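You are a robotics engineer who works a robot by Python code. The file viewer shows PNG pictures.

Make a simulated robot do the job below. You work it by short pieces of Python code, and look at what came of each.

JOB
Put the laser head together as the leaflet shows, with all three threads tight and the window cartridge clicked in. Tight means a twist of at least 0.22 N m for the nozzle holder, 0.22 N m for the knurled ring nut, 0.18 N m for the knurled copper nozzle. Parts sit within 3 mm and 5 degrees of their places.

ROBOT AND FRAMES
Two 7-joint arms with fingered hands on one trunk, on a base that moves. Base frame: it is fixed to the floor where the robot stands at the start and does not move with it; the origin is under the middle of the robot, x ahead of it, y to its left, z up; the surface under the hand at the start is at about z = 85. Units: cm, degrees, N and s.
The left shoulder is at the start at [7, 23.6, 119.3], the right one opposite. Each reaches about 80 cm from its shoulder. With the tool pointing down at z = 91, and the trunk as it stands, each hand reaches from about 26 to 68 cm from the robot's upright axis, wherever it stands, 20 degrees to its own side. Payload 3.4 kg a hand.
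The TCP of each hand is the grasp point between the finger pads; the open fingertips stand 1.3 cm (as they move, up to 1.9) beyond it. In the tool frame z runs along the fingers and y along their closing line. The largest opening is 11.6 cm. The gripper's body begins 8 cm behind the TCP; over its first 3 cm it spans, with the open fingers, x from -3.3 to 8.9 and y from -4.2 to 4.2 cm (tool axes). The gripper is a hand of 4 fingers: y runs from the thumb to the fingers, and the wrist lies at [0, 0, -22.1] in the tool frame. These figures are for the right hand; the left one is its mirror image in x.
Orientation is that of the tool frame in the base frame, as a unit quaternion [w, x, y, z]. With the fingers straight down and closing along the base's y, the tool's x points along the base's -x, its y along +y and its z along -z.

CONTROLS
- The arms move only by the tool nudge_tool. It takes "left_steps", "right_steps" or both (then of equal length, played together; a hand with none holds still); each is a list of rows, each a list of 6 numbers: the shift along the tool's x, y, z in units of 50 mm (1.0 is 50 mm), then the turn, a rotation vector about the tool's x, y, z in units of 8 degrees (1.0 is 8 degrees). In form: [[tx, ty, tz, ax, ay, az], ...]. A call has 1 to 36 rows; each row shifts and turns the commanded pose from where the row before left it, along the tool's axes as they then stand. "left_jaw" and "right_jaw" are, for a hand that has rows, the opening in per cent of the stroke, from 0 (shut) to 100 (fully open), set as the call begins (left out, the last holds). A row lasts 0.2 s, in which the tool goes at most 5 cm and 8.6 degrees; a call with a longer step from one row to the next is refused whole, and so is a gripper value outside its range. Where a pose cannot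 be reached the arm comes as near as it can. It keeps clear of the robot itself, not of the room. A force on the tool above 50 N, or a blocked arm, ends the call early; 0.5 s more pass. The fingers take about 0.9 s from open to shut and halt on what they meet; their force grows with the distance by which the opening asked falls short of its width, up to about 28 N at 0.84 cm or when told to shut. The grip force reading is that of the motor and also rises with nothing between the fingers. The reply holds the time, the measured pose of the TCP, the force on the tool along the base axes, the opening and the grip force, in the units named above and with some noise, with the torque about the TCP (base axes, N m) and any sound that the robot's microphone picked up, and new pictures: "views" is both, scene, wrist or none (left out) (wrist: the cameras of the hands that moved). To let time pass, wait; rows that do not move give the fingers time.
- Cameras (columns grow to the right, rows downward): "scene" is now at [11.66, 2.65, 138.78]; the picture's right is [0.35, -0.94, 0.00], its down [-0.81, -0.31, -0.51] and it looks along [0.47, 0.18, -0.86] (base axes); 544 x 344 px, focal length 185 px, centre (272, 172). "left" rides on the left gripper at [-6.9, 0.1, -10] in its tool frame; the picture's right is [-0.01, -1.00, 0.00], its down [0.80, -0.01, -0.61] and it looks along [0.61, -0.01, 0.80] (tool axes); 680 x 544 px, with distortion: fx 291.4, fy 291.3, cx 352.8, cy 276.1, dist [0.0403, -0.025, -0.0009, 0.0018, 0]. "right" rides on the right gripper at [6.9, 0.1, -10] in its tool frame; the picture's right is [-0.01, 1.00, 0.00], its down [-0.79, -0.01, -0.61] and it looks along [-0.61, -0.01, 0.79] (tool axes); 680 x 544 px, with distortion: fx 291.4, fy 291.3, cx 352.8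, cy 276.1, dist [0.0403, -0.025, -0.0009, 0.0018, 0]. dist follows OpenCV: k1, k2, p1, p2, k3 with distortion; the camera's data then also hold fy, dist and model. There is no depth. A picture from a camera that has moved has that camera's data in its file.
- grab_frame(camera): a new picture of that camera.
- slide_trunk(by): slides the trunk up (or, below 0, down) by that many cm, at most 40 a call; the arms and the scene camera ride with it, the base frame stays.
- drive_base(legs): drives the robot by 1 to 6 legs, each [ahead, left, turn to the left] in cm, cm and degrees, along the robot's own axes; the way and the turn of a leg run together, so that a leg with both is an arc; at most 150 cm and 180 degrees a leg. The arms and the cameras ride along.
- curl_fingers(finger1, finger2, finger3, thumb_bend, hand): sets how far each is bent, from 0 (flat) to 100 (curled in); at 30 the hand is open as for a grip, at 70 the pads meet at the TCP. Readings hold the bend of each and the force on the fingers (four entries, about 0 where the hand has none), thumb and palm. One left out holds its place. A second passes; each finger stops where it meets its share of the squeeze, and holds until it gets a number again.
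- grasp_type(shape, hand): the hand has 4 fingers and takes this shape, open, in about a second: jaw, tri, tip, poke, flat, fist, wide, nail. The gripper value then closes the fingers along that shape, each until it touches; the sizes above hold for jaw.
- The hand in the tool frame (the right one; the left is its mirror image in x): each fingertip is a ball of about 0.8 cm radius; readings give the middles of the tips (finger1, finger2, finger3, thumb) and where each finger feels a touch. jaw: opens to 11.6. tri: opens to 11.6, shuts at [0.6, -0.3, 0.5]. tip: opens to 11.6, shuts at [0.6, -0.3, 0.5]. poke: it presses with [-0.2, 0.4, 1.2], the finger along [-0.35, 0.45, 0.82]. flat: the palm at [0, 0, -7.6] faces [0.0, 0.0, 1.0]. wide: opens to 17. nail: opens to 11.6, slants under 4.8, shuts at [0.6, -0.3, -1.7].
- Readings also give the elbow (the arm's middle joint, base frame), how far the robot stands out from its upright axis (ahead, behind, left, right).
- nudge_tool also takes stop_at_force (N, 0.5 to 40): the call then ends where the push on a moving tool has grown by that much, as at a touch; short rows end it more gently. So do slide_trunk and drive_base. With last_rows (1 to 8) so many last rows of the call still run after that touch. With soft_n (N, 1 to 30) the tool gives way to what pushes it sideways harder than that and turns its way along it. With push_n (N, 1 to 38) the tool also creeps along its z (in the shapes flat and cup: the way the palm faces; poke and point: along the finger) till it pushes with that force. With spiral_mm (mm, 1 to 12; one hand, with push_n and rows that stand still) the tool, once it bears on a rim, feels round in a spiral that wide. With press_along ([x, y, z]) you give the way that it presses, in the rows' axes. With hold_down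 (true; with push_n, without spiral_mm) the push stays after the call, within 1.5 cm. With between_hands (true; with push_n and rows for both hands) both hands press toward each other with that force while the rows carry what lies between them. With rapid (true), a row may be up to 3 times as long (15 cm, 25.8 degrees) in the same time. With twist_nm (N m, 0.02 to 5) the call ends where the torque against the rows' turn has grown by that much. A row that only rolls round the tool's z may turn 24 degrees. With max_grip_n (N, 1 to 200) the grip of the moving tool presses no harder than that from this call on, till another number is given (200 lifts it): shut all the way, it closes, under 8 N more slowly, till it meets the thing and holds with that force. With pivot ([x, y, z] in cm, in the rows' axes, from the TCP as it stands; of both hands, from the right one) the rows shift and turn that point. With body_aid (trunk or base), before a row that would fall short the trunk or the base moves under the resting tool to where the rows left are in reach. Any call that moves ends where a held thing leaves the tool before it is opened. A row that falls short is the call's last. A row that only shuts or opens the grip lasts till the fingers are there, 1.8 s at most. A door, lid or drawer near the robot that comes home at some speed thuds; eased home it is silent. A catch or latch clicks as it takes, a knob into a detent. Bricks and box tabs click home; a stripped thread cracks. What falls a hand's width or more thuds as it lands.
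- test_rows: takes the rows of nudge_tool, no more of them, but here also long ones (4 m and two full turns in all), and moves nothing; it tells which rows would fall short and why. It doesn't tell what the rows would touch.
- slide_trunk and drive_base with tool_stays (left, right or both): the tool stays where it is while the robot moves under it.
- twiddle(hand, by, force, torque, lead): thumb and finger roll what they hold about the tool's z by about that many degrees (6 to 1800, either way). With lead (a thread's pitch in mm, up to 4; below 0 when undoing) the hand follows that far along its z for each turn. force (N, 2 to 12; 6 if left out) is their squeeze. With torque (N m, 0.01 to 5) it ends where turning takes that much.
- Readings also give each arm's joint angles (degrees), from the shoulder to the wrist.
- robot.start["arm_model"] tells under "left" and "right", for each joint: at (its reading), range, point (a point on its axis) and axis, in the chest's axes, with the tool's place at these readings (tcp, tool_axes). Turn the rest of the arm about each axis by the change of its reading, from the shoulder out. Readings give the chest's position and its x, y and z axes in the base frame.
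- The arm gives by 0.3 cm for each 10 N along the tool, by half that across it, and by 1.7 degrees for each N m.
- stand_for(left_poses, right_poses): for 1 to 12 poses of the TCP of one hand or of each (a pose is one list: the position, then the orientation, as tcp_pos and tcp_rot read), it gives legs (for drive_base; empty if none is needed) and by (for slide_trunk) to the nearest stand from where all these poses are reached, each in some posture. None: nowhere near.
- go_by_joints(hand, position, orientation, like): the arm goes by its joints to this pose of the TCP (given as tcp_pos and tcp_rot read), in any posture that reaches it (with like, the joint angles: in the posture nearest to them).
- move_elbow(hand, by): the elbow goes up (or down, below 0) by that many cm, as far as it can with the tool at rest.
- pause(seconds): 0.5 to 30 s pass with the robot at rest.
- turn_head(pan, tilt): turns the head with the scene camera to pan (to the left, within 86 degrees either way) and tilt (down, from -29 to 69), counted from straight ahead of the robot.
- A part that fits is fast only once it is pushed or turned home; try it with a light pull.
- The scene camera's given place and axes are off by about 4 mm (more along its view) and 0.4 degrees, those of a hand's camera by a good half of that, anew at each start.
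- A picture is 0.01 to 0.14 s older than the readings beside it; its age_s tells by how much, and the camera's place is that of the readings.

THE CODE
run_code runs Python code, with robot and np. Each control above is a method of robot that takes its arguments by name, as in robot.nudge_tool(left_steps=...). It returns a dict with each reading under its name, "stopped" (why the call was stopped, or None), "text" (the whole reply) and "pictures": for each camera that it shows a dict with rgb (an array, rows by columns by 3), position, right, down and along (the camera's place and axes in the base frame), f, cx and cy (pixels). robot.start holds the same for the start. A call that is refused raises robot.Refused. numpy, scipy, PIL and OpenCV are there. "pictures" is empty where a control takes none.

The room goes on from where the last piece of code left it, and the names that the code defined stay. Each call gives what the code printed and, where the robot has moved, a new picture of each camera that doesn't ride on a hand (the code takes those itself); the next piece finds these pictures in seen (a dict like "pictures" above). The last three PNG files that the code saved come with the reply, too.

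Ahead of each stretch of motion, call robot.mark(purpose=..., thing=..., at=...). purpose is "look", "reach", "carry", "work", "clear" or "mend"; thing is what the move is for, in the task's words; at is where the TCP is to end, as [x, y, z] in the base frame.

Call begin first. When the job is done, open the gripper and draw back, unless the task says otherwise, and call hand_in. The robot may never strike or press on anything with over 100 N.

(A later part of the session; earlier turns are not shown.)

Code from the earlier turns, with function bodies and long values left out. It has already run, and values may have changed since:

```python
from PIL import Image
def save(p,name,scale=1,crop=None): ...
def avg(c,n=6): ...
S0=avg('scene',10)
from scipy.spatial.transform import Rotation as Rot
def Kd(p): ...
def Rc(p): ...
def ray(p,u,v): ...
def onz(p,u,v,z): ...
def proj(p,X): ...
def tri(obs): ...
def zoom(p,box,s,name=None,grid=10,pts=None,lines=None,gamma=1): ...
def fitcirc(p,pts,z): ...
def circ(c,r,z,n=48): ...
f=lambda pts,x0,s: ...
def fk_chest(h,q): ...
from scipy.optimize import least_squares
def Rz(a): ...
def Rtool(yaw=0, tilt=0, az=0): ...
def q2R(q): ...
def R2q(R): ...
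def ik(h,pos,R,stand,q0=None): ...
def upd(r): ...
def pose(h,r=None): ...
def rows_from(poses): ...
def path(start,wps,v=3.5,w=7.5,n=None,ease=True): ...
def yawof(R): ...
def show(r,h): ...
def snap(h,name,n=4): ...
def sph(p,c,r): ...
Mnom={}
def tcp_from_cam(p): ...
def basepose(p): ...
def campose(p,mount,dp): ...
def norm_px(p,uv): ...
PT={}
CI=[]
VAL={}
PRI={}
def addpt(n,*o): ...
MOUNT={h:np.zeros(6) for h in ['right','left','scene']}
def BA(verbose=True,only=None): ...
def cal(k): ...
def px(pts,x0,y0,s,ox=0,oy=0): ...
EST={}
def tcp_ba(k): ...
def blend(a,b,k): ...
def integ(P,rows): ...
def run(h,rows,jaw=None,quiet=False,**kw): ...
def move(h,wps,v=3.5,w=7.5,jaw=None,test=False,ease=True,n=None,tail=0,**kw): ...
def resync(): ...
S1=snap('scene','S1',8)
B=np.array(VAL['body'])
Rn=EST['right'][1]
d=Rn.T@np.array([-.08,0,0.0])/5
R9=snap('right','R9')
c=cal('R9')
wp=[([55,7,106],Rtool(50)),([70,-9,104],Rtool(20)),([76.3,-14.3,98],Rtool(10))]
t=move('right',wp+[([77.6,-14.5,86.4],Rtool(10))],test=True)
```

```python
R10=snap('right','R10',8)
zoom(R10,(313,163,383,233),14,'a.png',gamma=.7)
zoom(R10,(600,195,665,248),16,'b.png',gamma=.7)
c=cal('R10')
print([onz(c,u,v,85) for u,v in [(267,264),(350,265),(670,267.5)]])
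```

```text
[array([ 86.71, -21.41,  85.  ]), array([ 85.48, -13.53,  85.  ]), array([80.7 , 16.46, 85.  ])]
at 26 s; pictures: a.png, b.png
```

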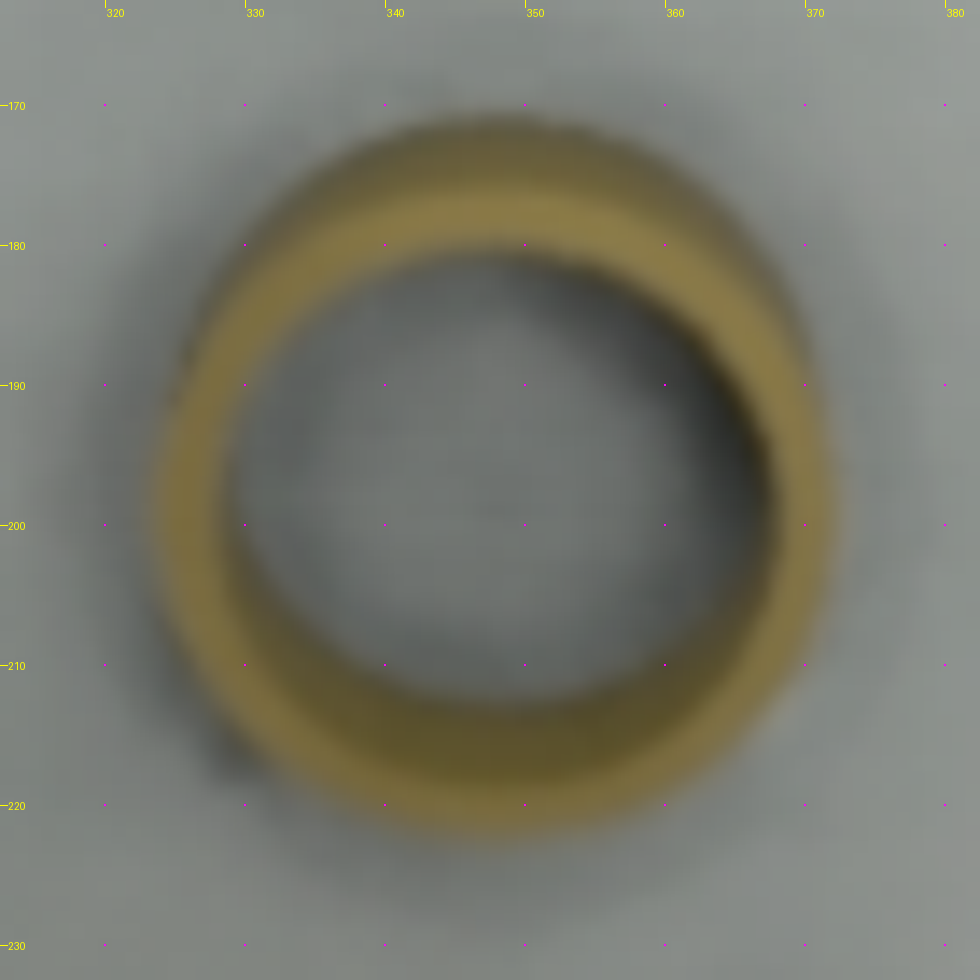

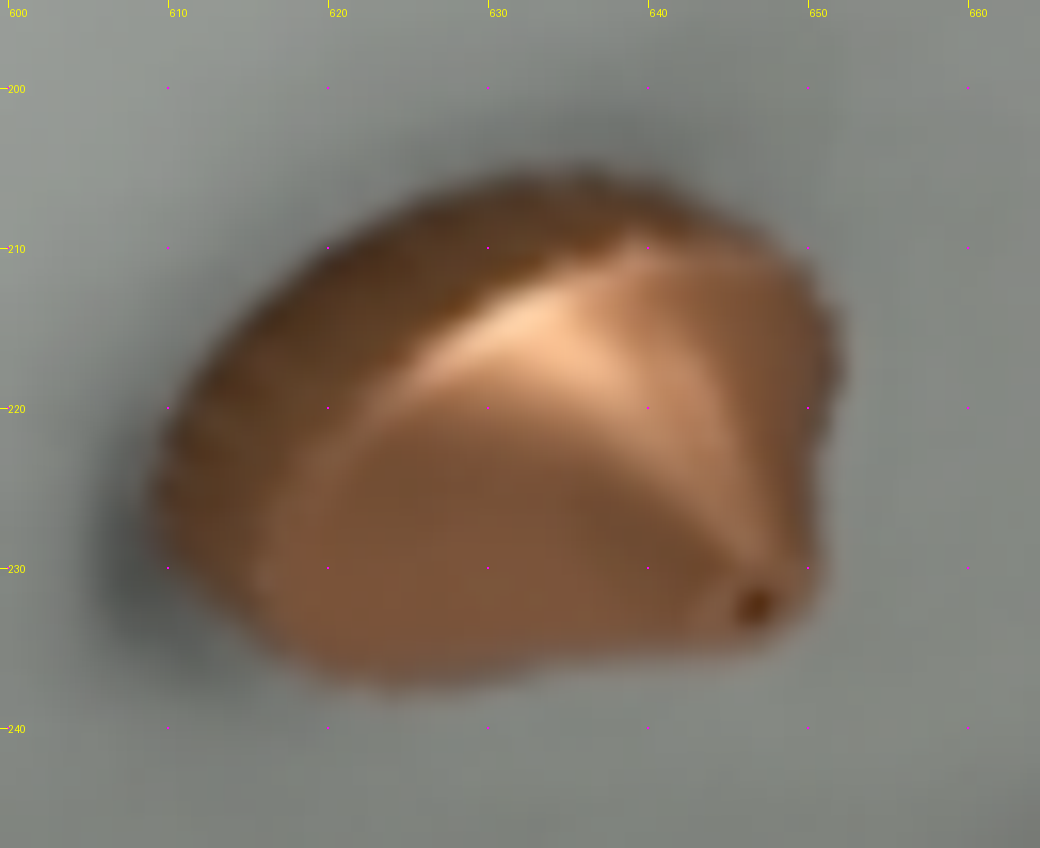

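```python
VAL.update(ring=[78.3,-14.6],tab_z=[85.],ring_z=[86.2],ring_ro=[1.9],ring_ri=[1.6],noz=[76.8,9.2],noz_z1=[85.9],noz_r=[1.3],noz_z2=[87.3],noz_r2=[.05])
PRI['tab_z']=(85.,.06)
CI.append(('R10','ring','tab_z','ring_ro',px([(500,114),(350,152),(650,150),(240,240),(760,245)],313,163,14)))
CI.append(('R10','ring','ring_z','ring_ro',px([(500,186),(152,510),(846,510),(500,844),(260,765),(745,755)],313,163,14)))
CI.append(('R10','ring','ring_z','ring_ri',px([(490,245),(218,510),(782,510),(500,787),(690,325),(295,320)],313,163,14)))
CI.append(('R10','ring','tab_z','ring_ri',px([(510,702),(350,665),(660,655)],313,163,14)))
CI.append(('R1','ring','tab_z','ring_ro',px([(220,562),(441,750),(350,615)],30,178,9,0,500)))
CI.append(('R1','ring','ring_z','ring_ro',px([(71,660),(305,854),(160,785)],30,178,9,0,500)))
CI.append(('R10','noz','tab_z','noz_r',px([(152,495),(200,372),(330,245),(560,168),(440,197)],600,195,16)))
CI.append(('R10','noz','noz_z1','noz_r',px([(255,570),(400,700),(846,350),(790,255),(630,238),(400,365)],600,195,16)))
CI.append(('R2','noz','tab_z','noz_r',px([(60,725),(160,755),(240,850),(215,795)],0,268,7,0,680)))
CI.append(('R0','noz','tab_z','noz_r',px([(143,723),(105,740),(182,742)],360,270,8,0,640)))
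addpt('noz_tip',('R10',646.6,232.3),('R0',378,292),('S0',311,103.8))
del PT['ring_mid']
BA(only=['ring','noz','tab','R10','body'])
print(tcp_ba('R10')[0])
```

```text
mount right [ 0.01 -0.23  0.34  0.05  0.03 -0.14] [0.06 0.03 0.07 0.08 0.11 0.11]
mount left [ 0.09 -0.12  0.1  -0.02  0.04 -0.01] [0.12 0.17 0.15 0.19 0.18 0.18]
mount scene [ 0.13  0.12 -0.22 -0.02  0.56  0.05] [0.24 0.23 0.3  0.22 0.23 0.24]
dp R10 [-0.01 -0.04 -0.03 -0.02  0.   -0.01]
noz_tip [76.89  8.64 87.14] +- [0.11 0.15 0.13]
body [41.04 23.56] +- [0.04 0.08]
body_z [95.92] +- [0.15]
body_zr [97.08] +- [0.15]
ring [ 78.58 -14.85] +- [0.1  0.08]
tab_z [85.01] +- [0.06]
ring_ro [1.93] +- [0.02]
ring_z [86.1] +- [0.1]
ring_ri [1.58] +- [0.02]
noz [76.87  8.57] +- [0.09 0.1 ]
noz_r [1.31] +- [0.02]
noz_z1 [85.85] +- [0.07]
  big lens_r/lens_z0@R3 [-1.6   0.21  0.31  1.7   2.3 ]
[ 76.19 -14.62  98.17]
at 26 s; pictures: none, as the robot has not moved
```

```python
EST['right']=tcp_ba('R10')
G=np.array(VAL['ring'])
r=move('right',[([*G,90],Rtool(10)),([*G,86.35],Rtool(10))],v=2.5)
R11=snap('right','R11'); c=cal('R11')
zoom(R11,(255,175,465,320),5,'a.png',lines=[proj(c,circ(G,1.92,86.1)),proj(c,circ(G,1.92,85))],gamma=.6)
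```

```text
t 28.0 stopped: None | pos [ 78.62 -14.65  86.39] yaw 10.0 z [0.0, -0.004, -1.0] F [0.9, 0.1, 1.6] M [0.02, -0.05, -0.04] gap 5.32 grip 0.1
   tips [[1.91, 3.53, 0.39], [-1.97, 3.45, 0.37], [-1.85, -3.45, 0.43], [1.92, -3.48, 0.36]] ff [0.1, 0.9, 0.9, 0.0, 0.0, 0.0] q [87.7, 46.0, -113.7, 43.1, -72.1, 71.8, 102.5]
    right_touch : [None, [-1.97, 3.85, 1.28], [-1.97, -3.89, 1.23], None]
    right joints allow a turn about the tool's z of : [70.0, -270.0]
   est [ 78.59 -14.79  86.36] pred [ 78.58 -14.85  86.35]
at 28 s; pictures: scene, a.png
```

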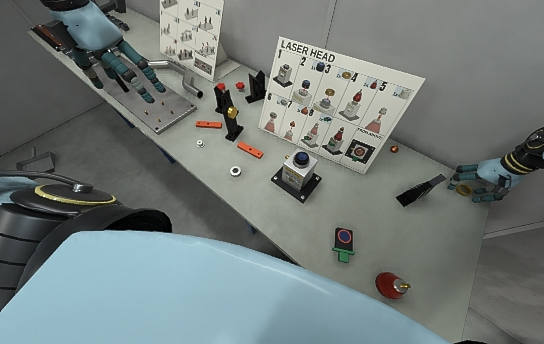

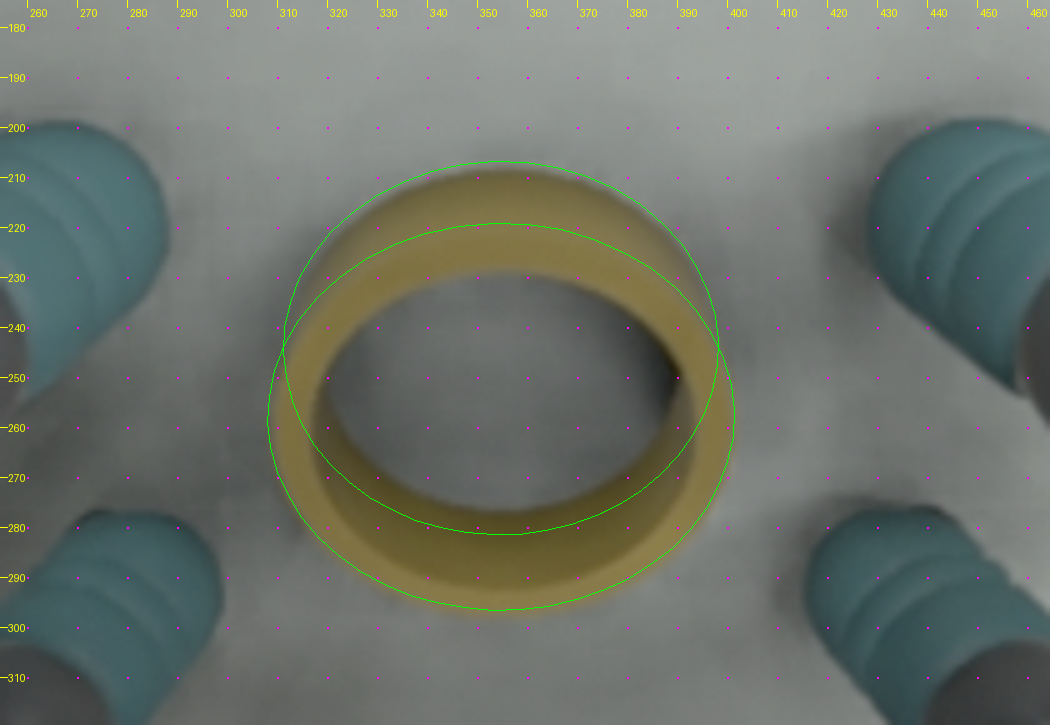

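```python
r=run('right',[[0,0,-.006,0,0,0]],jaw=0,max_grip_n=8)
R12=snap('right','R12'); c=cal('R12')
zoom(R12,(255,175,465,320),5,'a.png',gamma=.6)
```

```text
t 29.0 stopped: None | pos [ 78.63 -14.67  86.43] yaw 10.0 z [0.0, -0.004, -1.0] F [0.4, -0.5, 2.1] M [0.01, -0.04, -0.02] gap 3.25 grip 0.0
   tips [[1.91, 2.55, 0.4], [-1.92, 2.66, 0.38], [-1.91, -2.5, 0.47], [1.86, -2.23, 0.34]] ff [0.1, 0.6, 1.2, 0.0, 0.3, 0.0] q [87.8, 46.1, -113.8, 43.2, -72.1, 71.8, 102.6]
    right_touch : [None, [-1.92, 2.8, 1.36], [-1.91, -2.77, 1.38], None]
    right joints allow a turn about the tool's z of : [70.0, -270.0]
   est [ 78.6  -14.75  86.4 ] pred [ 78.59 -14.79  86.39]
at 29 s; pictures: scene, a.png
```

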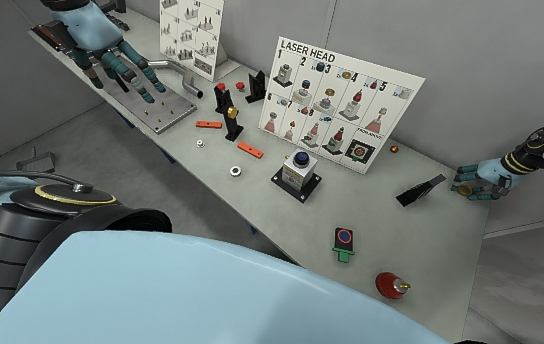

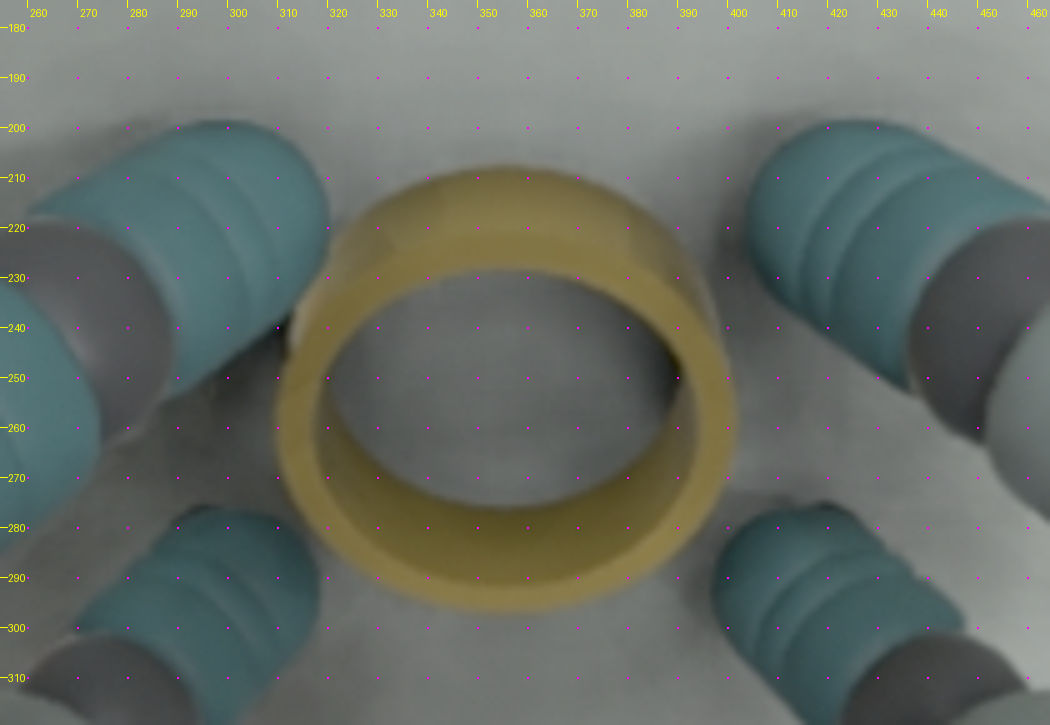

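```python
r=run('right',[[0]*6],jaw=0,max_grip_n=8)
R12=snap('right','R12'); c=cal('R12')
zoom(R12,(255,175,465,320),5,'a.png',gamma=.6)
```

```text
t 29.8 stopped: None | pos [ 78.73 -14.79  86.36] yaw 10.0 z [0.001, -0.006, -1.0] F [-0.4, -1.7, 3.3] M [-0.01, -0.07, -0.03] gap 1.77 grip 3.7
   tips [[1.96, 2.03, 0.56], [-1.94, 2.39, 0.4], [-1.96, -1.75, 0.52], [1.87, -1.35, 0.55]] ff [1.0, 0.1, 2.6, 0.0, 1.3, 0.0] q [87.8, 46.0, -113.8, 43.2, -72.2, 71.8, 102.6]
    left_mean force : [0.24, -0.12, 0.13]
    right_mean force : [0.12, -0.79, 2.7]
    right_touch : [[1.52, 1.68, 0.81], None, [-1.86, -1.58, 1.19], [1.42, -1.22, 0.95]]
    right joints allow a turn about the tool's z of : [70.0, -270.0]
   est [ 78.64 -14.76  86.39] pred [ 78.6  -14.75  86.4 ]
at 30 s; pictures: scene, a.png
```

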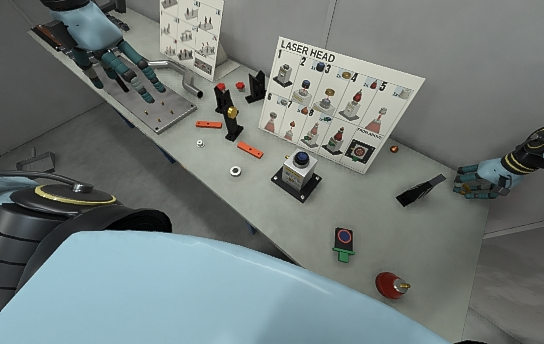

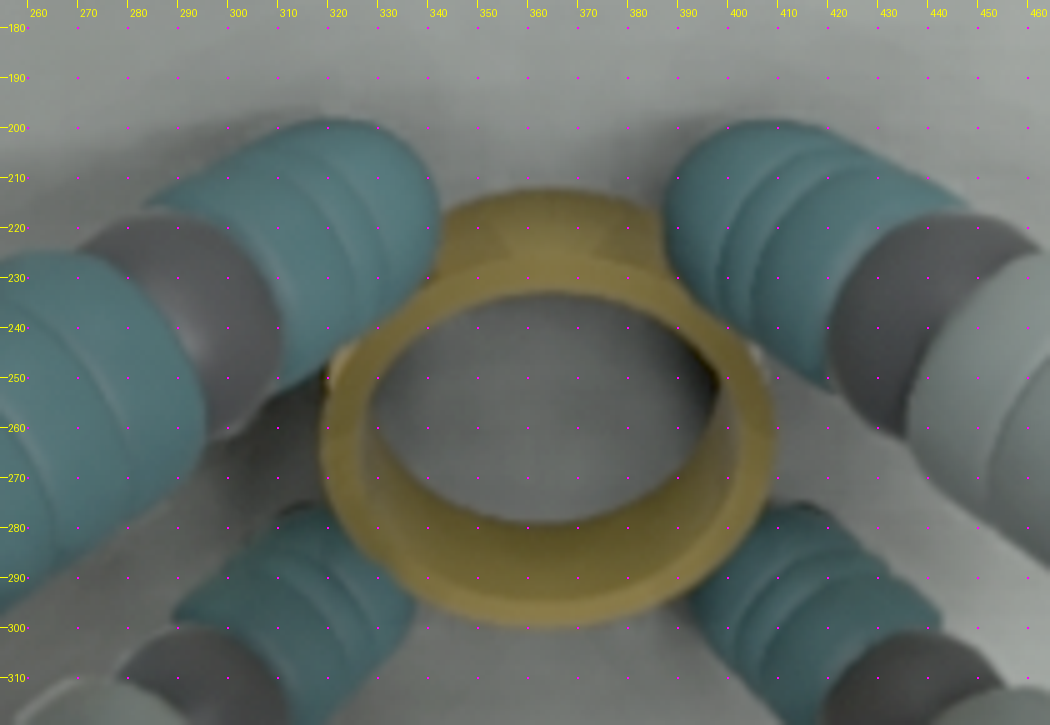

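```python
r=run('right',[[0,0,-.02,0,0,0],[0]*6,[0]*6,[0]*6],jaw=0,max_grip_n=10)
R12=snap('right','R12'); c=cal('R12')
zoom(R12,(255,175,465,320),5,'a.png',gamma=.6)
```

```text
t 31.6 stopped: None | pos [ 78.56 -14.63  86.48] yaw 10.0 z [-0.002, -0.004, -1.0] F [0.1, 0.7, 0.4] M [-0.02, -0.01, 0.03] gap 1.61 grip 7.0
   tips [[1.89, 1.59, 0.4], [-1.84, 1.91, 0.31], [-1.8, -1.62, 0.4], [1.95, -0.96, 0.29]] ff [6.4, 4.2, 8.8, 0.0, 5.1, 0.1] q [88.0, 46.3, -113.8, 44.0, -72.3, 71.8, 103.1]
    left_mean force : [-0.08, 0.05, 0.07]
    right_mean force : [-0.01, 0.19, 0.29]
    right_touch : [[1.33, 1.21, 0.41], [-1.5, 1.47, 0.31], [-1.51, -1.19, 0.48], [1.42, -0.79, 0.27]]
    right joints allow a turn about the tool's z of : [70.0, -270.0]
   est [ 78.62 -14.72  86.49] pred [ 78.64 -14.76  86.49]
at 32 s; pictures: scene, a.png
```

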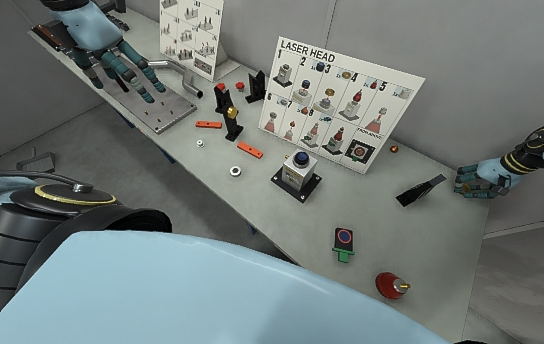

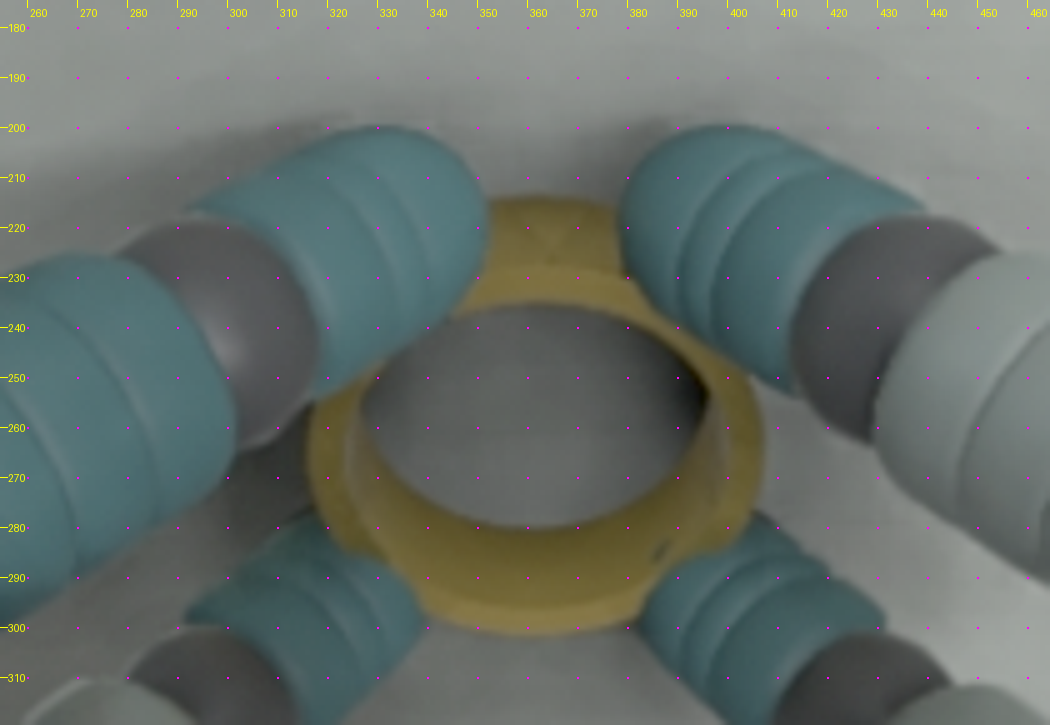

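```python
robot.mark(purpose="carry",thing="brass spacer ring",at=[41.04,23.56,99.5])
p=EST['right'][0]
r=move('right',[([p[0],p[1],90],None)],v=.9)
R13=snap('right','R13')
zoom(R13,(255,135,465,320),5,'a.png',gamma=.6)
```

```text
t 33.1 stopped: None | pos [ 78.65 -14.43  90.01] yaw 10.0 z [-0.002, -0.004, -1.0] F [0.2, 0.6, -0.1] M [-0.02, 0.04, -0.02] gap 1.61 grip 6.4
   tips [[1.89, 1.59, 0.4], [-1.84, 1.91, 0.31], [-1.8, -1.62, 0.4], [1.95, -0.96, 0.29]] ff [6.5, 4.2, 8.8, 0.0, 5.1, 0.1] q [94.5, 47.7, -117.6, 47.4, -70.9, 74.6, 104.3]
    right_touch : [[1.33, 1.18, 0.34], [-1.49, 1.54, 0.25], [-1.45, -1.3, 0.38], [1.34, -0.8, 0.29]]
    right joints allow a turn about the tool's z of : [70.0, -270.0]
   est [ 78.63 -14.64  90.  ] pred [ 78.62 -14.72  90.  ]
at 33 s; pictures: scene, a.png
```

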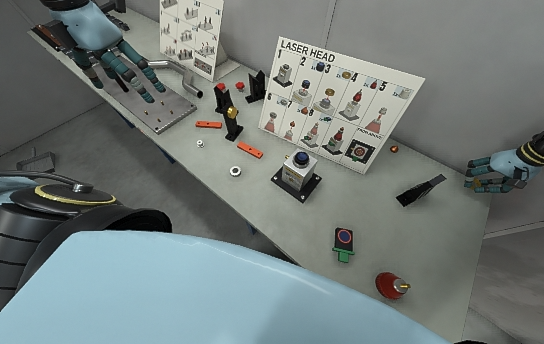

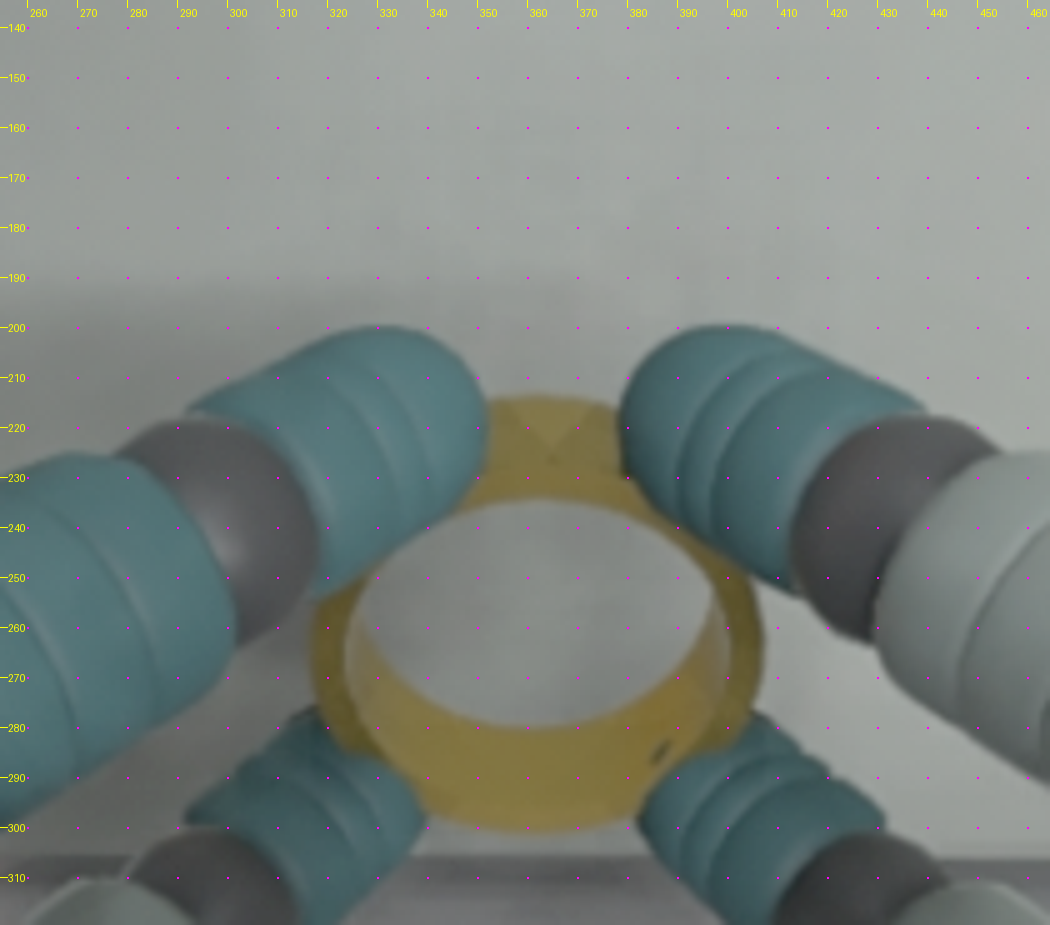

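```python
def toolcam(h,p):
    tm,M=Mnom[h]; m=MOUNT[h]; q=dict(p); q['position']=tm+m[:3]
    q['right'],q['down'],q['along']=(Rot.from_rotvec(np.radians(m[3:])).as_matrix()@M).T; return q
def fit_part(c,circs,x0,axis=(0,0,1),pri=None,tiltsd=3):
    # circs: (pixels, radius, offset along the axis); x = centre(3), tilt(2)
    ax=np.array(axis,float)
    def frame(x): return Rot.from_rotvec(np.radians([x[3],x[4],0])).as_matrix()
    def curve(x,r,dz,n=361):
        t=np.linspace(0,2*np.pi,n); R=frame(x)
        return proj(c,x[:3]+(np.c_[r*np.cos(t),r*np.sin(t),np.zeros(n)]+ax*dz)@R.T)
    def res(x):
        out=[]
        for pts,r,dz in circs:
            cv=curve(x,r,dz)
            for q in pts:
                i=np.argmin(((cv[:-1]-q)**2).sum(1)); tg=cv[i+1]-cv[i]; tg/=np.linalg.norm(tg); e=q-cv[i]
                out.append((e[0]*tg[1]-e[1]*tg[0])/.5)
        out+=list(x[3:]/tiltsd)
        if pri is not None: out+=list((x[:3]-pri[0])/pri[1])
        return np.array(out)
    s=least_squares(res,np.r_[x0,0,0],diff_step=None,x_scale=[.1,.1,.1,1,1])
    sd=np.sqrt(np.diag(np.linalg.pinv(s.jac.T@s.jac)))
    print('fit',s.x,'+-',sd,'res',s.fun*.5)
    return s.x,[curve(s.x,r,dz,61) for _,r,dz in circs]
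CI.append(('R11','ring','tab_z','ring_ro',px([(505,168),(400,193),(610,193)],255,175,5)))
CI.append(('R11','ring','ring_z','ring_ri',px([(505,271),(312,440),(697,440),(505,591)],255,175,5)))
CI.append(('R11','ring','ring_z','ring_ro',px([(273,430),(739,430),(505,616)],255,175,5)))
CI.append(('R11','ring','tab_z','ring_ri',px([(505,510),(400,485),(610,483)],255,175,5)))
BA(only=['ring','tab','R11','body'])
ro,ri,hh=VAL['ring_ro'][0],VAL['ring_ri'][0],VAL['ring_z'][0]-VAL['tab_z'][0]
tc=toolcam('right',R13); P5=lambda l:px(l,255,135,5)
xr,cv=fit_part(tc,[(P5([(540,395),(495,400),(600,402)]),ro,0),(P5([(540,499),(346,660),(731,655),(540,808),(400,562),(680,556)]),ri,-hh),(P5([(309,650),(766,645),(540,834)]),ro,-hh),(P5([(540,728),(440,703),(640,700)]),ri,0)],[-.2,.2,1.4],pri=([-.2,.2,1.42],[1,1,.08]))
wp=[([78,-14.5,97],Rtool(12)),([71,-9,105],Rtool(25)),([55,8,107],Rtool(55)),([41.3,23.3,107],Rtool(85))]
r=move('right',wp,v=4)
R14=snap('right','R14',6); c=cal('R14'); B=np.array(VAL['body'])
zoom(R14,(275,110,455,315),6,'a.png',lines=[proj(c,circ(B,1.9,97.95)),proj(c,circ(B,1.5,98.55))],gamma=.6)
```

```text
mount right [ 0.02 -0.23  0.34  0.05  0.01 -0.16] [0.06 0.03 0.07 0.08 0.1  0.1 ]
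mount left [ 0.09 -0.12  0.1  -0.02  0.04 -0.02] [0.12 0.17 0.15 0.19 0.18 0.18]
mount scene [ 0.13  0.13 -0.22 -0.01  0.55  0.04] [0.24 0.23 0.3  0.22 0.23 0.24]
dp R11 [-0.03 -0.02 -0.    0.   -0.   -0.  ]
body [41.03 23.56] +- [0.04 0.08]
body_z [95.92] +- [0.14]
body_zr [97.08] +- [0.14]
ring [ 78.6  -14.83] +- [0.08 0.06]
tab_z [85.01] +- [0.05]
ring_ro [1.92] +- [0.02]
ring_z [86.14] +- [0.06]
ring_ri [1.59] +- [0.01]
  big lens_r/lens_z0@R3 [-1.62  0.2   0.3   1.7   2.3 ]
fit [-0.22  0.21  1.36 -0.47  1.26] +- [0.03 0.02 0.04 0.78 0.51] res [ 0.32  0.12  0.34  0.82  0.59  0.45  0.22 -1.36 -0.62  0.09 -0.58  0.14  0.03 -0.37  0.16 -0.08  0.21 -0.01  0.   -0.35]
t 38.0 stopped: None | pos [ 41.37  23.48 107.24] yaw 84.7 z [0.0, 0.003, -1.0] F [0.6, 1.0, 0.2] M [-0.02, -0.03, 0.01] gap 1.66 grip 9.9
   tips [[1.93, 1.48, 0.34], [-1.88, 1.76, 0.33], [-1.83, -1.5, 0.37], [1.86, -0.77, 0.21]] ff [9.4, 6.8, 10.8, 0.0, 6.0, 0.1] q [114.5, 8.9, -98.6, 89.1, -65.8, 86.0, 110.8]
    right_touch : [[1.38, 1.2, 0.39], [-1.55, 1.58, 0.32], [-1.51, -1.13, 0.43], [1.59, -0.7, 0.21]]
    right joints allow a turn about the tool's z of : [90.0, -280.0]
   est [ 41.32  23.35 107.07] pred [ 41.3  23.3 107. ]
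at 38 s; pictures: scene, a.png
```

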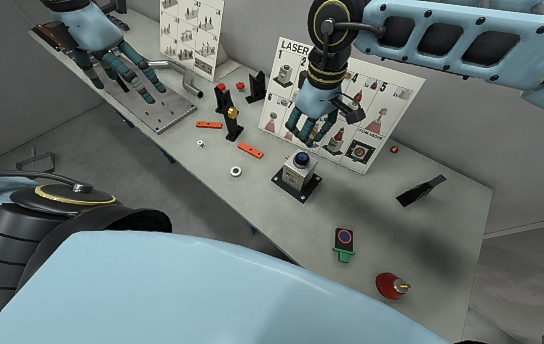

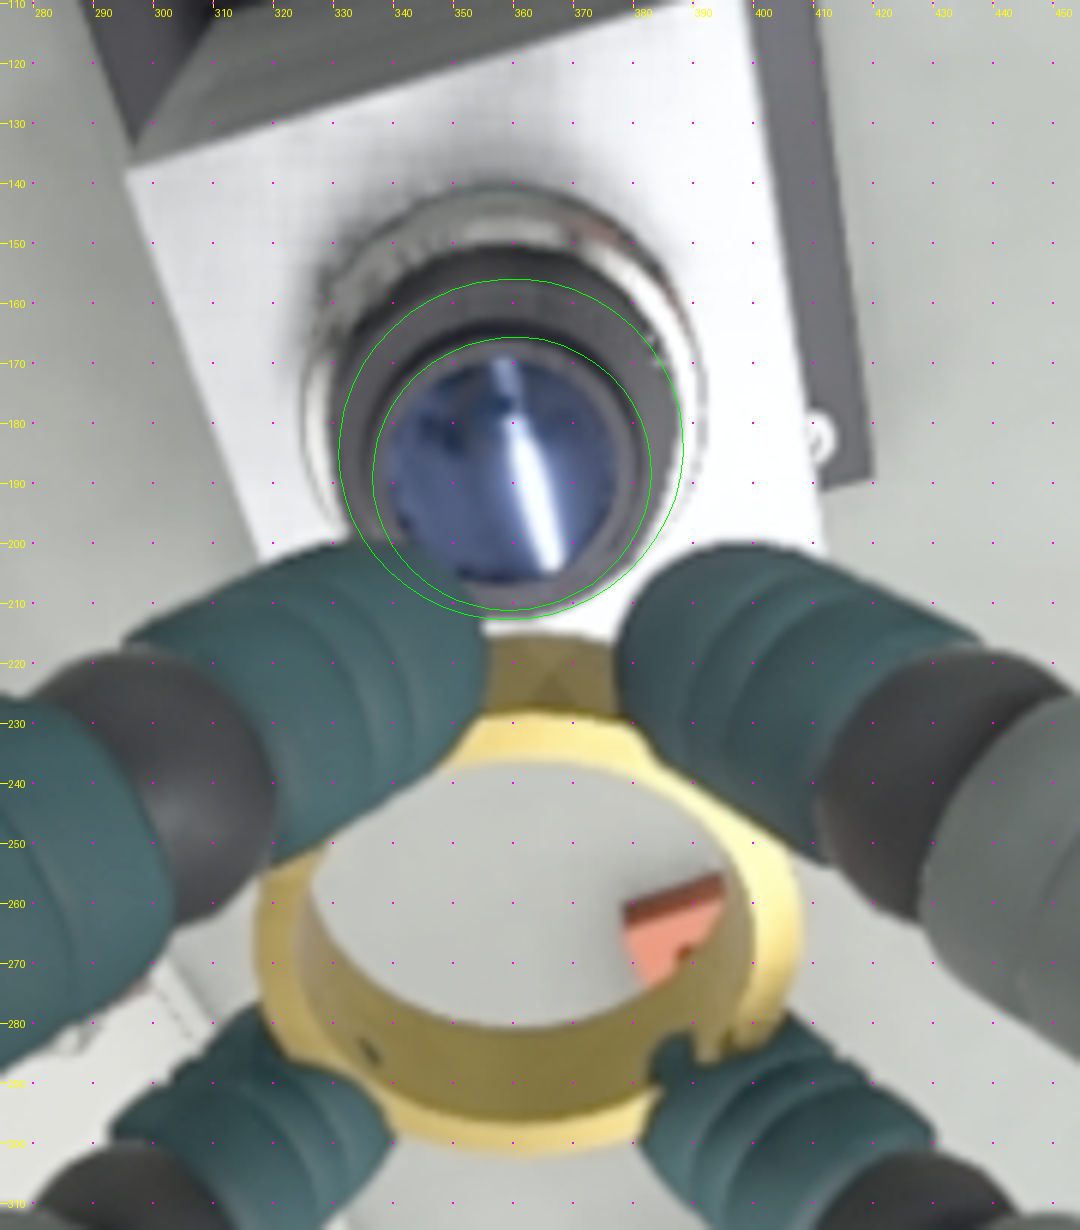

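```python
P6=lambda l:px(l,275,110,6)
VAL.update(lens2=[41.03,23.56],lens2_z1=[97.95],lens2_z2=[98.55])
CI.append(('R14','lens2','lens2_z2','lens_r2',P6([(505,340),(365,480),(642,475),(505,611)])))
CI.append(('R14','lens2','lens2_z1','lens_r',P6([(331,455),(674,450),(505,621),(505,279)])))
CI.append(('R9','lens2','lens2_z1','lens_r',px([(352,645),(703,610),(520,798),(545,474)],300,110,6)))
addpt('fr',('R14',295.3,138))
CI.append(('R14','body','body_z','col_r',P6([(505,180),(400,215),(610,215)])))
BA(only=['lens2','R14','body'])
tc=toolcam('right',R14)
xr,cv=fit_part(tc,[(P6([(535,632),(495,636),(600,641)]),ro,0),(P6([(530,758),(295,940),(756,935),(525,1124),(400,806),(680,815)]),ri,-hh),(P6([(253,930),(804,925),(525,1158)]),ro,-hh),(P6([(525,1027),(400,995),(640,997)]),ri,0)],[-.2,.2,1.4],pri=([-.2,.2,1.38],[1,1,.08]))
EST['right']=tcp_ba('R14'); print(EST['right'][0])
```

```text
mount right [ 0.01 -0.23  0.34  0.04  0.01 -0.15] [0.06 0.03 0.07 0.08 0.1  0.1 ]
mount left [ 0.08 -0.13  0.1  -0.02  0.04 -0.02] [0.12 0.17 0.15 0.19 0.18 0.18]
mount scene [ 0.13  0.12 -0.21 -0.01  0.56  0.04] [0.24 0.23 0.3  0.22 0.23 0.24]
dp R14 [-0.05  0.01  0.02  0.    0.01  0.01]
body [41.04 23.55] +- [0.04 0.07]
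body_z [95.93] +- [0.14]
body_zr [97.09] +- [0.14]
lens2 [41.07 23.59] +- [0.04 0.09]
lens2_z2 [98.55] +- [0.2]
lens2_z1 [97.93] +- [0.18]
  big lens_r/lens_z0@R3 [-1.69  0.16  0.27  1.72  2.35]
fit [-0.24  0.21  1.31 -0.16  2.25] +- [0.03 0.02 0.04 0.78 0.48] res [ 0.35 -0.02  0.21  1.2   0.67  0.09 -0.06 -1.24 -0.8  -0.22  0.07  0.44 -0.04 -0.23 -0.05 -0.03  0.37 -0.02  0.   -0.44]
[ 41.23  23.38 107.33]
at 38 s; pictures: none, as the robot has not moved
```

```python
Lc=np.array([41.06,23.57]); Rg=Rtool(85); ofs=Rg@np.array([-.24,.21,1.33])
r=move('right',[(np.r_[Lc,101.5]-ofs,Rg),(np.r_[Lc,99.1]-ofs,Rg)],v=2)
R15=snap('right','R15',6); c=cal('R15')
zoom(R15,(255,125,455,315),6,'a.png',lines=[proj(c,circ(Lc,1.9,97.95)),proj(c,circ(Lc,1.5,98.55)),proj(c,[VAL[n] for n in ['fl','fr','nr','nl']])],gamma=.6)
```

```text
t 39.8 stopped: None | pos [ 41.33  23.31 100.32] yaw 85.2 z [0.0, 0.0, -1.0] F [0.7, -0.8, -1.2] M [-0.01, 0.0, 0.0] gap 1.66 grip 9.4
   tips [[1.93, 1.48, 0.34], [-1.88, 1.76, 0.33], [-1.83, -1.5, 0.37], [1.86, -0.77, 0.21]] ff [9.9, 7.1, 11.0, 0.0, 6.1, 0.1] q [108.8, 8.8, -103.9, 92.6, -71.7, 78.7, 112.5]
    right_touch : [[1.41, 1.18, 0.45], [-1.58, 1.47, 0.39], [-1.42, -1.13, 0.44], [1.43, -0.65, 0.15]]
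    right joints allow a turn about the tool's z of : [90.0, -280.0]
   est [ 41.27  23.31 100.4 ] pred [ 41.25  23.31 100.43]
at 40 s; pictures: scene, a.png
```

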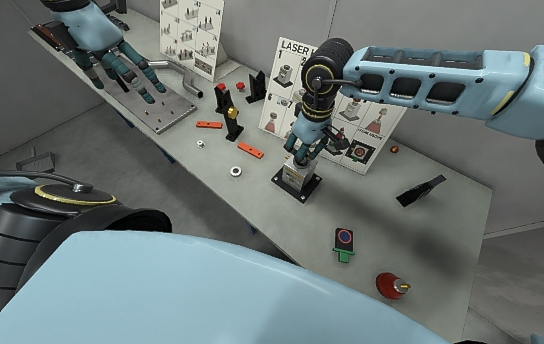

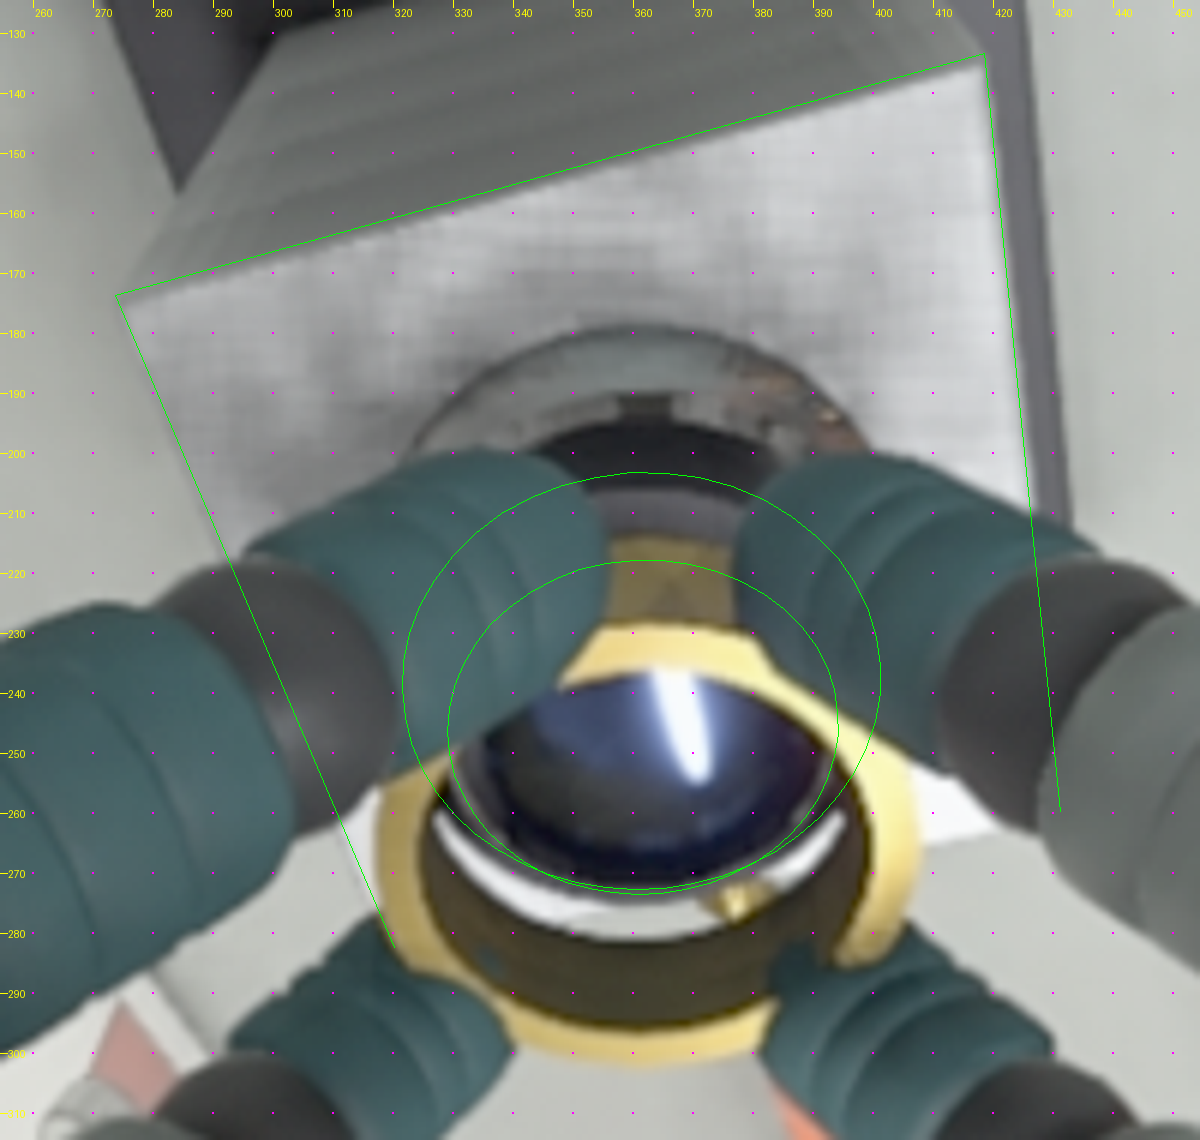

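```python
P6=lambda l:px(l,255,125,6)
addpt('nr',('R15',418.7,135.3)); addpt('fr',('R15',273.8,176))
CI.append(('R15','body','body_z','col_r',P6([(640,322),(500,367),(790,365)])))
CI.append(('R15','lens2','lens2_z1','lens_r',P6([(640,489),(590,493),(715,497)])))
CI.append(('R15','lens2','lens2_z2','lens_r2',P6([(640,903),(500,855),(780,855)])))
BA(only=['lens2','R15','body'])
tc=toolcam('right',R15)
xr,cv=fit_part(tc,[(P6([(650,537),(615,540),(725,545)]),ro,0),(P6([(650,665),(418,850),(876,845),(645,1033)]),ri,-hh),(P6([(373,840),(924,835),(645,1067)]),ro,-hh),(P6([(645,940),(520,910),(770,908)]),ri,0)],[-.2,.2,1.4],pri=([-.2,.2,1.38],[1,1,.08]))
t,R=tcp_ba('R15'); EST['right']=(t,R); w=t+R@xr[:3]; print('ring bottom',w,'lens',VAL['lens2'],'corr',VAL['lens2']-w[:2])
```

```text
mount right [ 0.02 -0.23  0.34  0.04 -0.   -0.15] [0.06 0.03 0.07 0.08 0.1  0.09]
mount left [ 0.09 -0.12  0.1  -0.02  0.04 -0.02] [0.12 0.16 0.15 0.19 0.18 0.18]
mount scene [ 0.13  0.12 -0.22 -0.01  0.55  0.05] [0.24 0.23 0.3  0.22 0.23 0.24]
dp R15 [ 0.   -0.07 -0.04 -0.    0.   -0.01]
body [41.04 23.56] +- [0.04 0.07]
body_z [95.92] +- [0.14]
body_zr [97.08] +- [0.14]
lens2 [41.07 23.61] +- [0.04 0.08]
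lens2_z2 [98.5] +- [0.12]
lens2_z1 [97.93] +- [0.15]
  big lens_r/lens_z0@R3 [-1.68  0.16  0.27  1.71  2.34]
fit [-0.24  0.22  1.33 -0.62 -0.06] +- [0.03 0.02 0.04 0.93 0.57] res [ 0.17 -0.01  0.44 -0.36  0.21 -0.03 -0.18 -0.2  -0.08  0.09 -0.17  0.31  0.33 -0.1  -0.01 -0.02  0.01 -0.31]
ring bottom [41.06 23.52 99.  ] lens [41.07 23.61] corr [0.01 0.09]
at 40 s; pictures: none, as the robot has not moved
```

```python
r=move('right',[(t+[.01,.08,-.3],None),(t+[.01,.08,-1.1],None)],v=.3,ease=False,stop_at_force=4)
R16=snap('right','R16',4)
zoom(R16,(255,125,455,315),6,'a.png',gamma=.6)
```

```text
t 40.9 stopped: None | pos [41.39 23.45 99.35] yaw 85.2 z [-0.001, 0.001, -1.0] F [-0.9, -0.1, 2.4] M [0.04, -0.03, 0.0] gap 1.66 grip 10.4
   tips [[1.93, 1.48, 0.34], [-1.88, 1.76, 0.33], [-1.83, -1.5, 0.37], [2.05, -0.81, 0.15]] ff [10.2, 7.8, 11.3, 0.0, 6.3, 0.0] q [107.9, 8.5, -104.6, 92.2, -72.5, 77.9, 112.4]
    right_touch : [[1.46, 1.15, 0.41], [-1.62, 1.52, 0.32], [-1.49, -1.29, 0.37], [1.41, -0.61, 0.21]]
    right joints allow a turn about the tool's z of : [60.0, -280.0]
   est [41.3  23.37 99.27] pred [41.26 23.34 99.23]
at 41 s; pictures: scene, a.png
```

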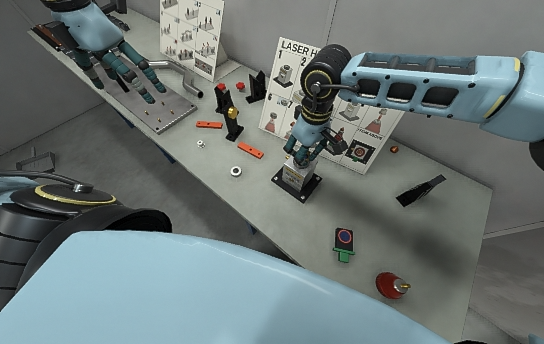

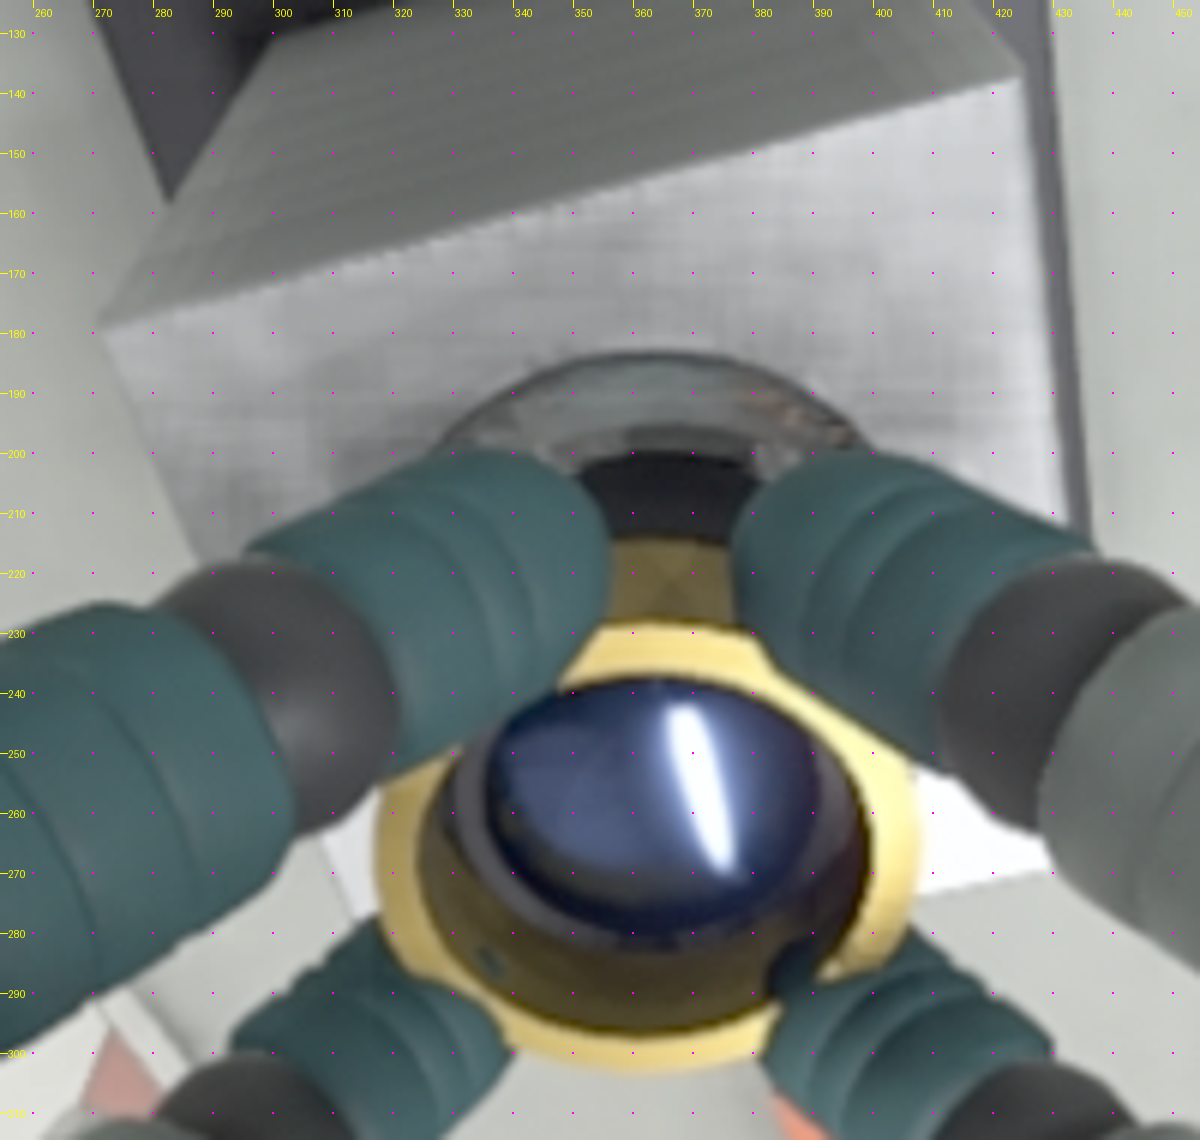

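```python
robot.mark(purpose="clear",thing="brass spacer ring",at=[41,21,107])
r=run('right',[[0]*6],jaw=72)
p=EST['right'][0]
r=move('right',[([p[0],p[1],102],None),([41,20.5,107],Rtool(100))])
R17=snap('right','R17',4); c=cal('R17'); save(R17,'b.png',1.5)
zoom(R17,(275,120,455,300),6,'a.png',lines=[proj(c,circ(Lc,1.92,99.1)),proj(c,circ(Lc,1.92,97.95))],gamma=.6)
im=Image.new('RGB',(1300,700))
im.paste(zoom(S1,(368,265,418,305),13,gamma=.7),(0,0))
im.paste(zoom(S0,(325,188,370,228),13,gamma=.7),(680,0))
im.save('c.png')
```

```text
t 42.6 stopped: None | pos [41.4  23.45 99.33] yaw 85.2 z [0.0, 0.0, -1.0] F [-1.0, 0.7, 0.8] M [0.01, 0.01, -0.01] gap 8.33 grip 0.0
   tips [[1.9, 5.01, 0.46], [-1.88, 5.02, 0.49], [-1.9, -4.91, 0.52], [1.96, -4.97, 0.45]] ff [0.1, 0.1, 0.0, 0.1, 0.0, 0.0] q [107.9, 8.5, -104.6, 92.3, -72.5, 77.9, 112.5]
    left_mean force : [-0.13, -0.11, -0.08]
    right_mean force : [-0.5, -0.2, 0.37]
    right joints allow a turn about the tool's z of : [60.0, -280.0]
   est [41.33 23.39 99.29] pred [41.3  23.37 99.27]
t 44.0 stopped: None | pos [ 40.95  20.63 106.88] yaw 99.8 z [0.001, 0.007, -1.0] F [0.2, 0.0, -0.4] M [-0.02, 0.02, 0.04] gap 8.32 grip 0.0
   tips [[1.9, 5.01, 0.46], [-1.88, 5.02, 0.49], [-1.9, -4.91, 0.52], [1.96, -4.97, 0.45]] ff [0.0, 0.0, 0.1, 0.1, 0.0, 0.0] q [113.7, 14.9, -97.2, 97.5, -67.7, 86.0, 98.7]
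    right joints allow a turn about the tool's z of : [120.0, -270.0]
   est [ 40.98  20.54 106.96] pred [ 41.   20.5 107. ]
at 44 s; pictures: scene, b.png, a.png, c.png
```

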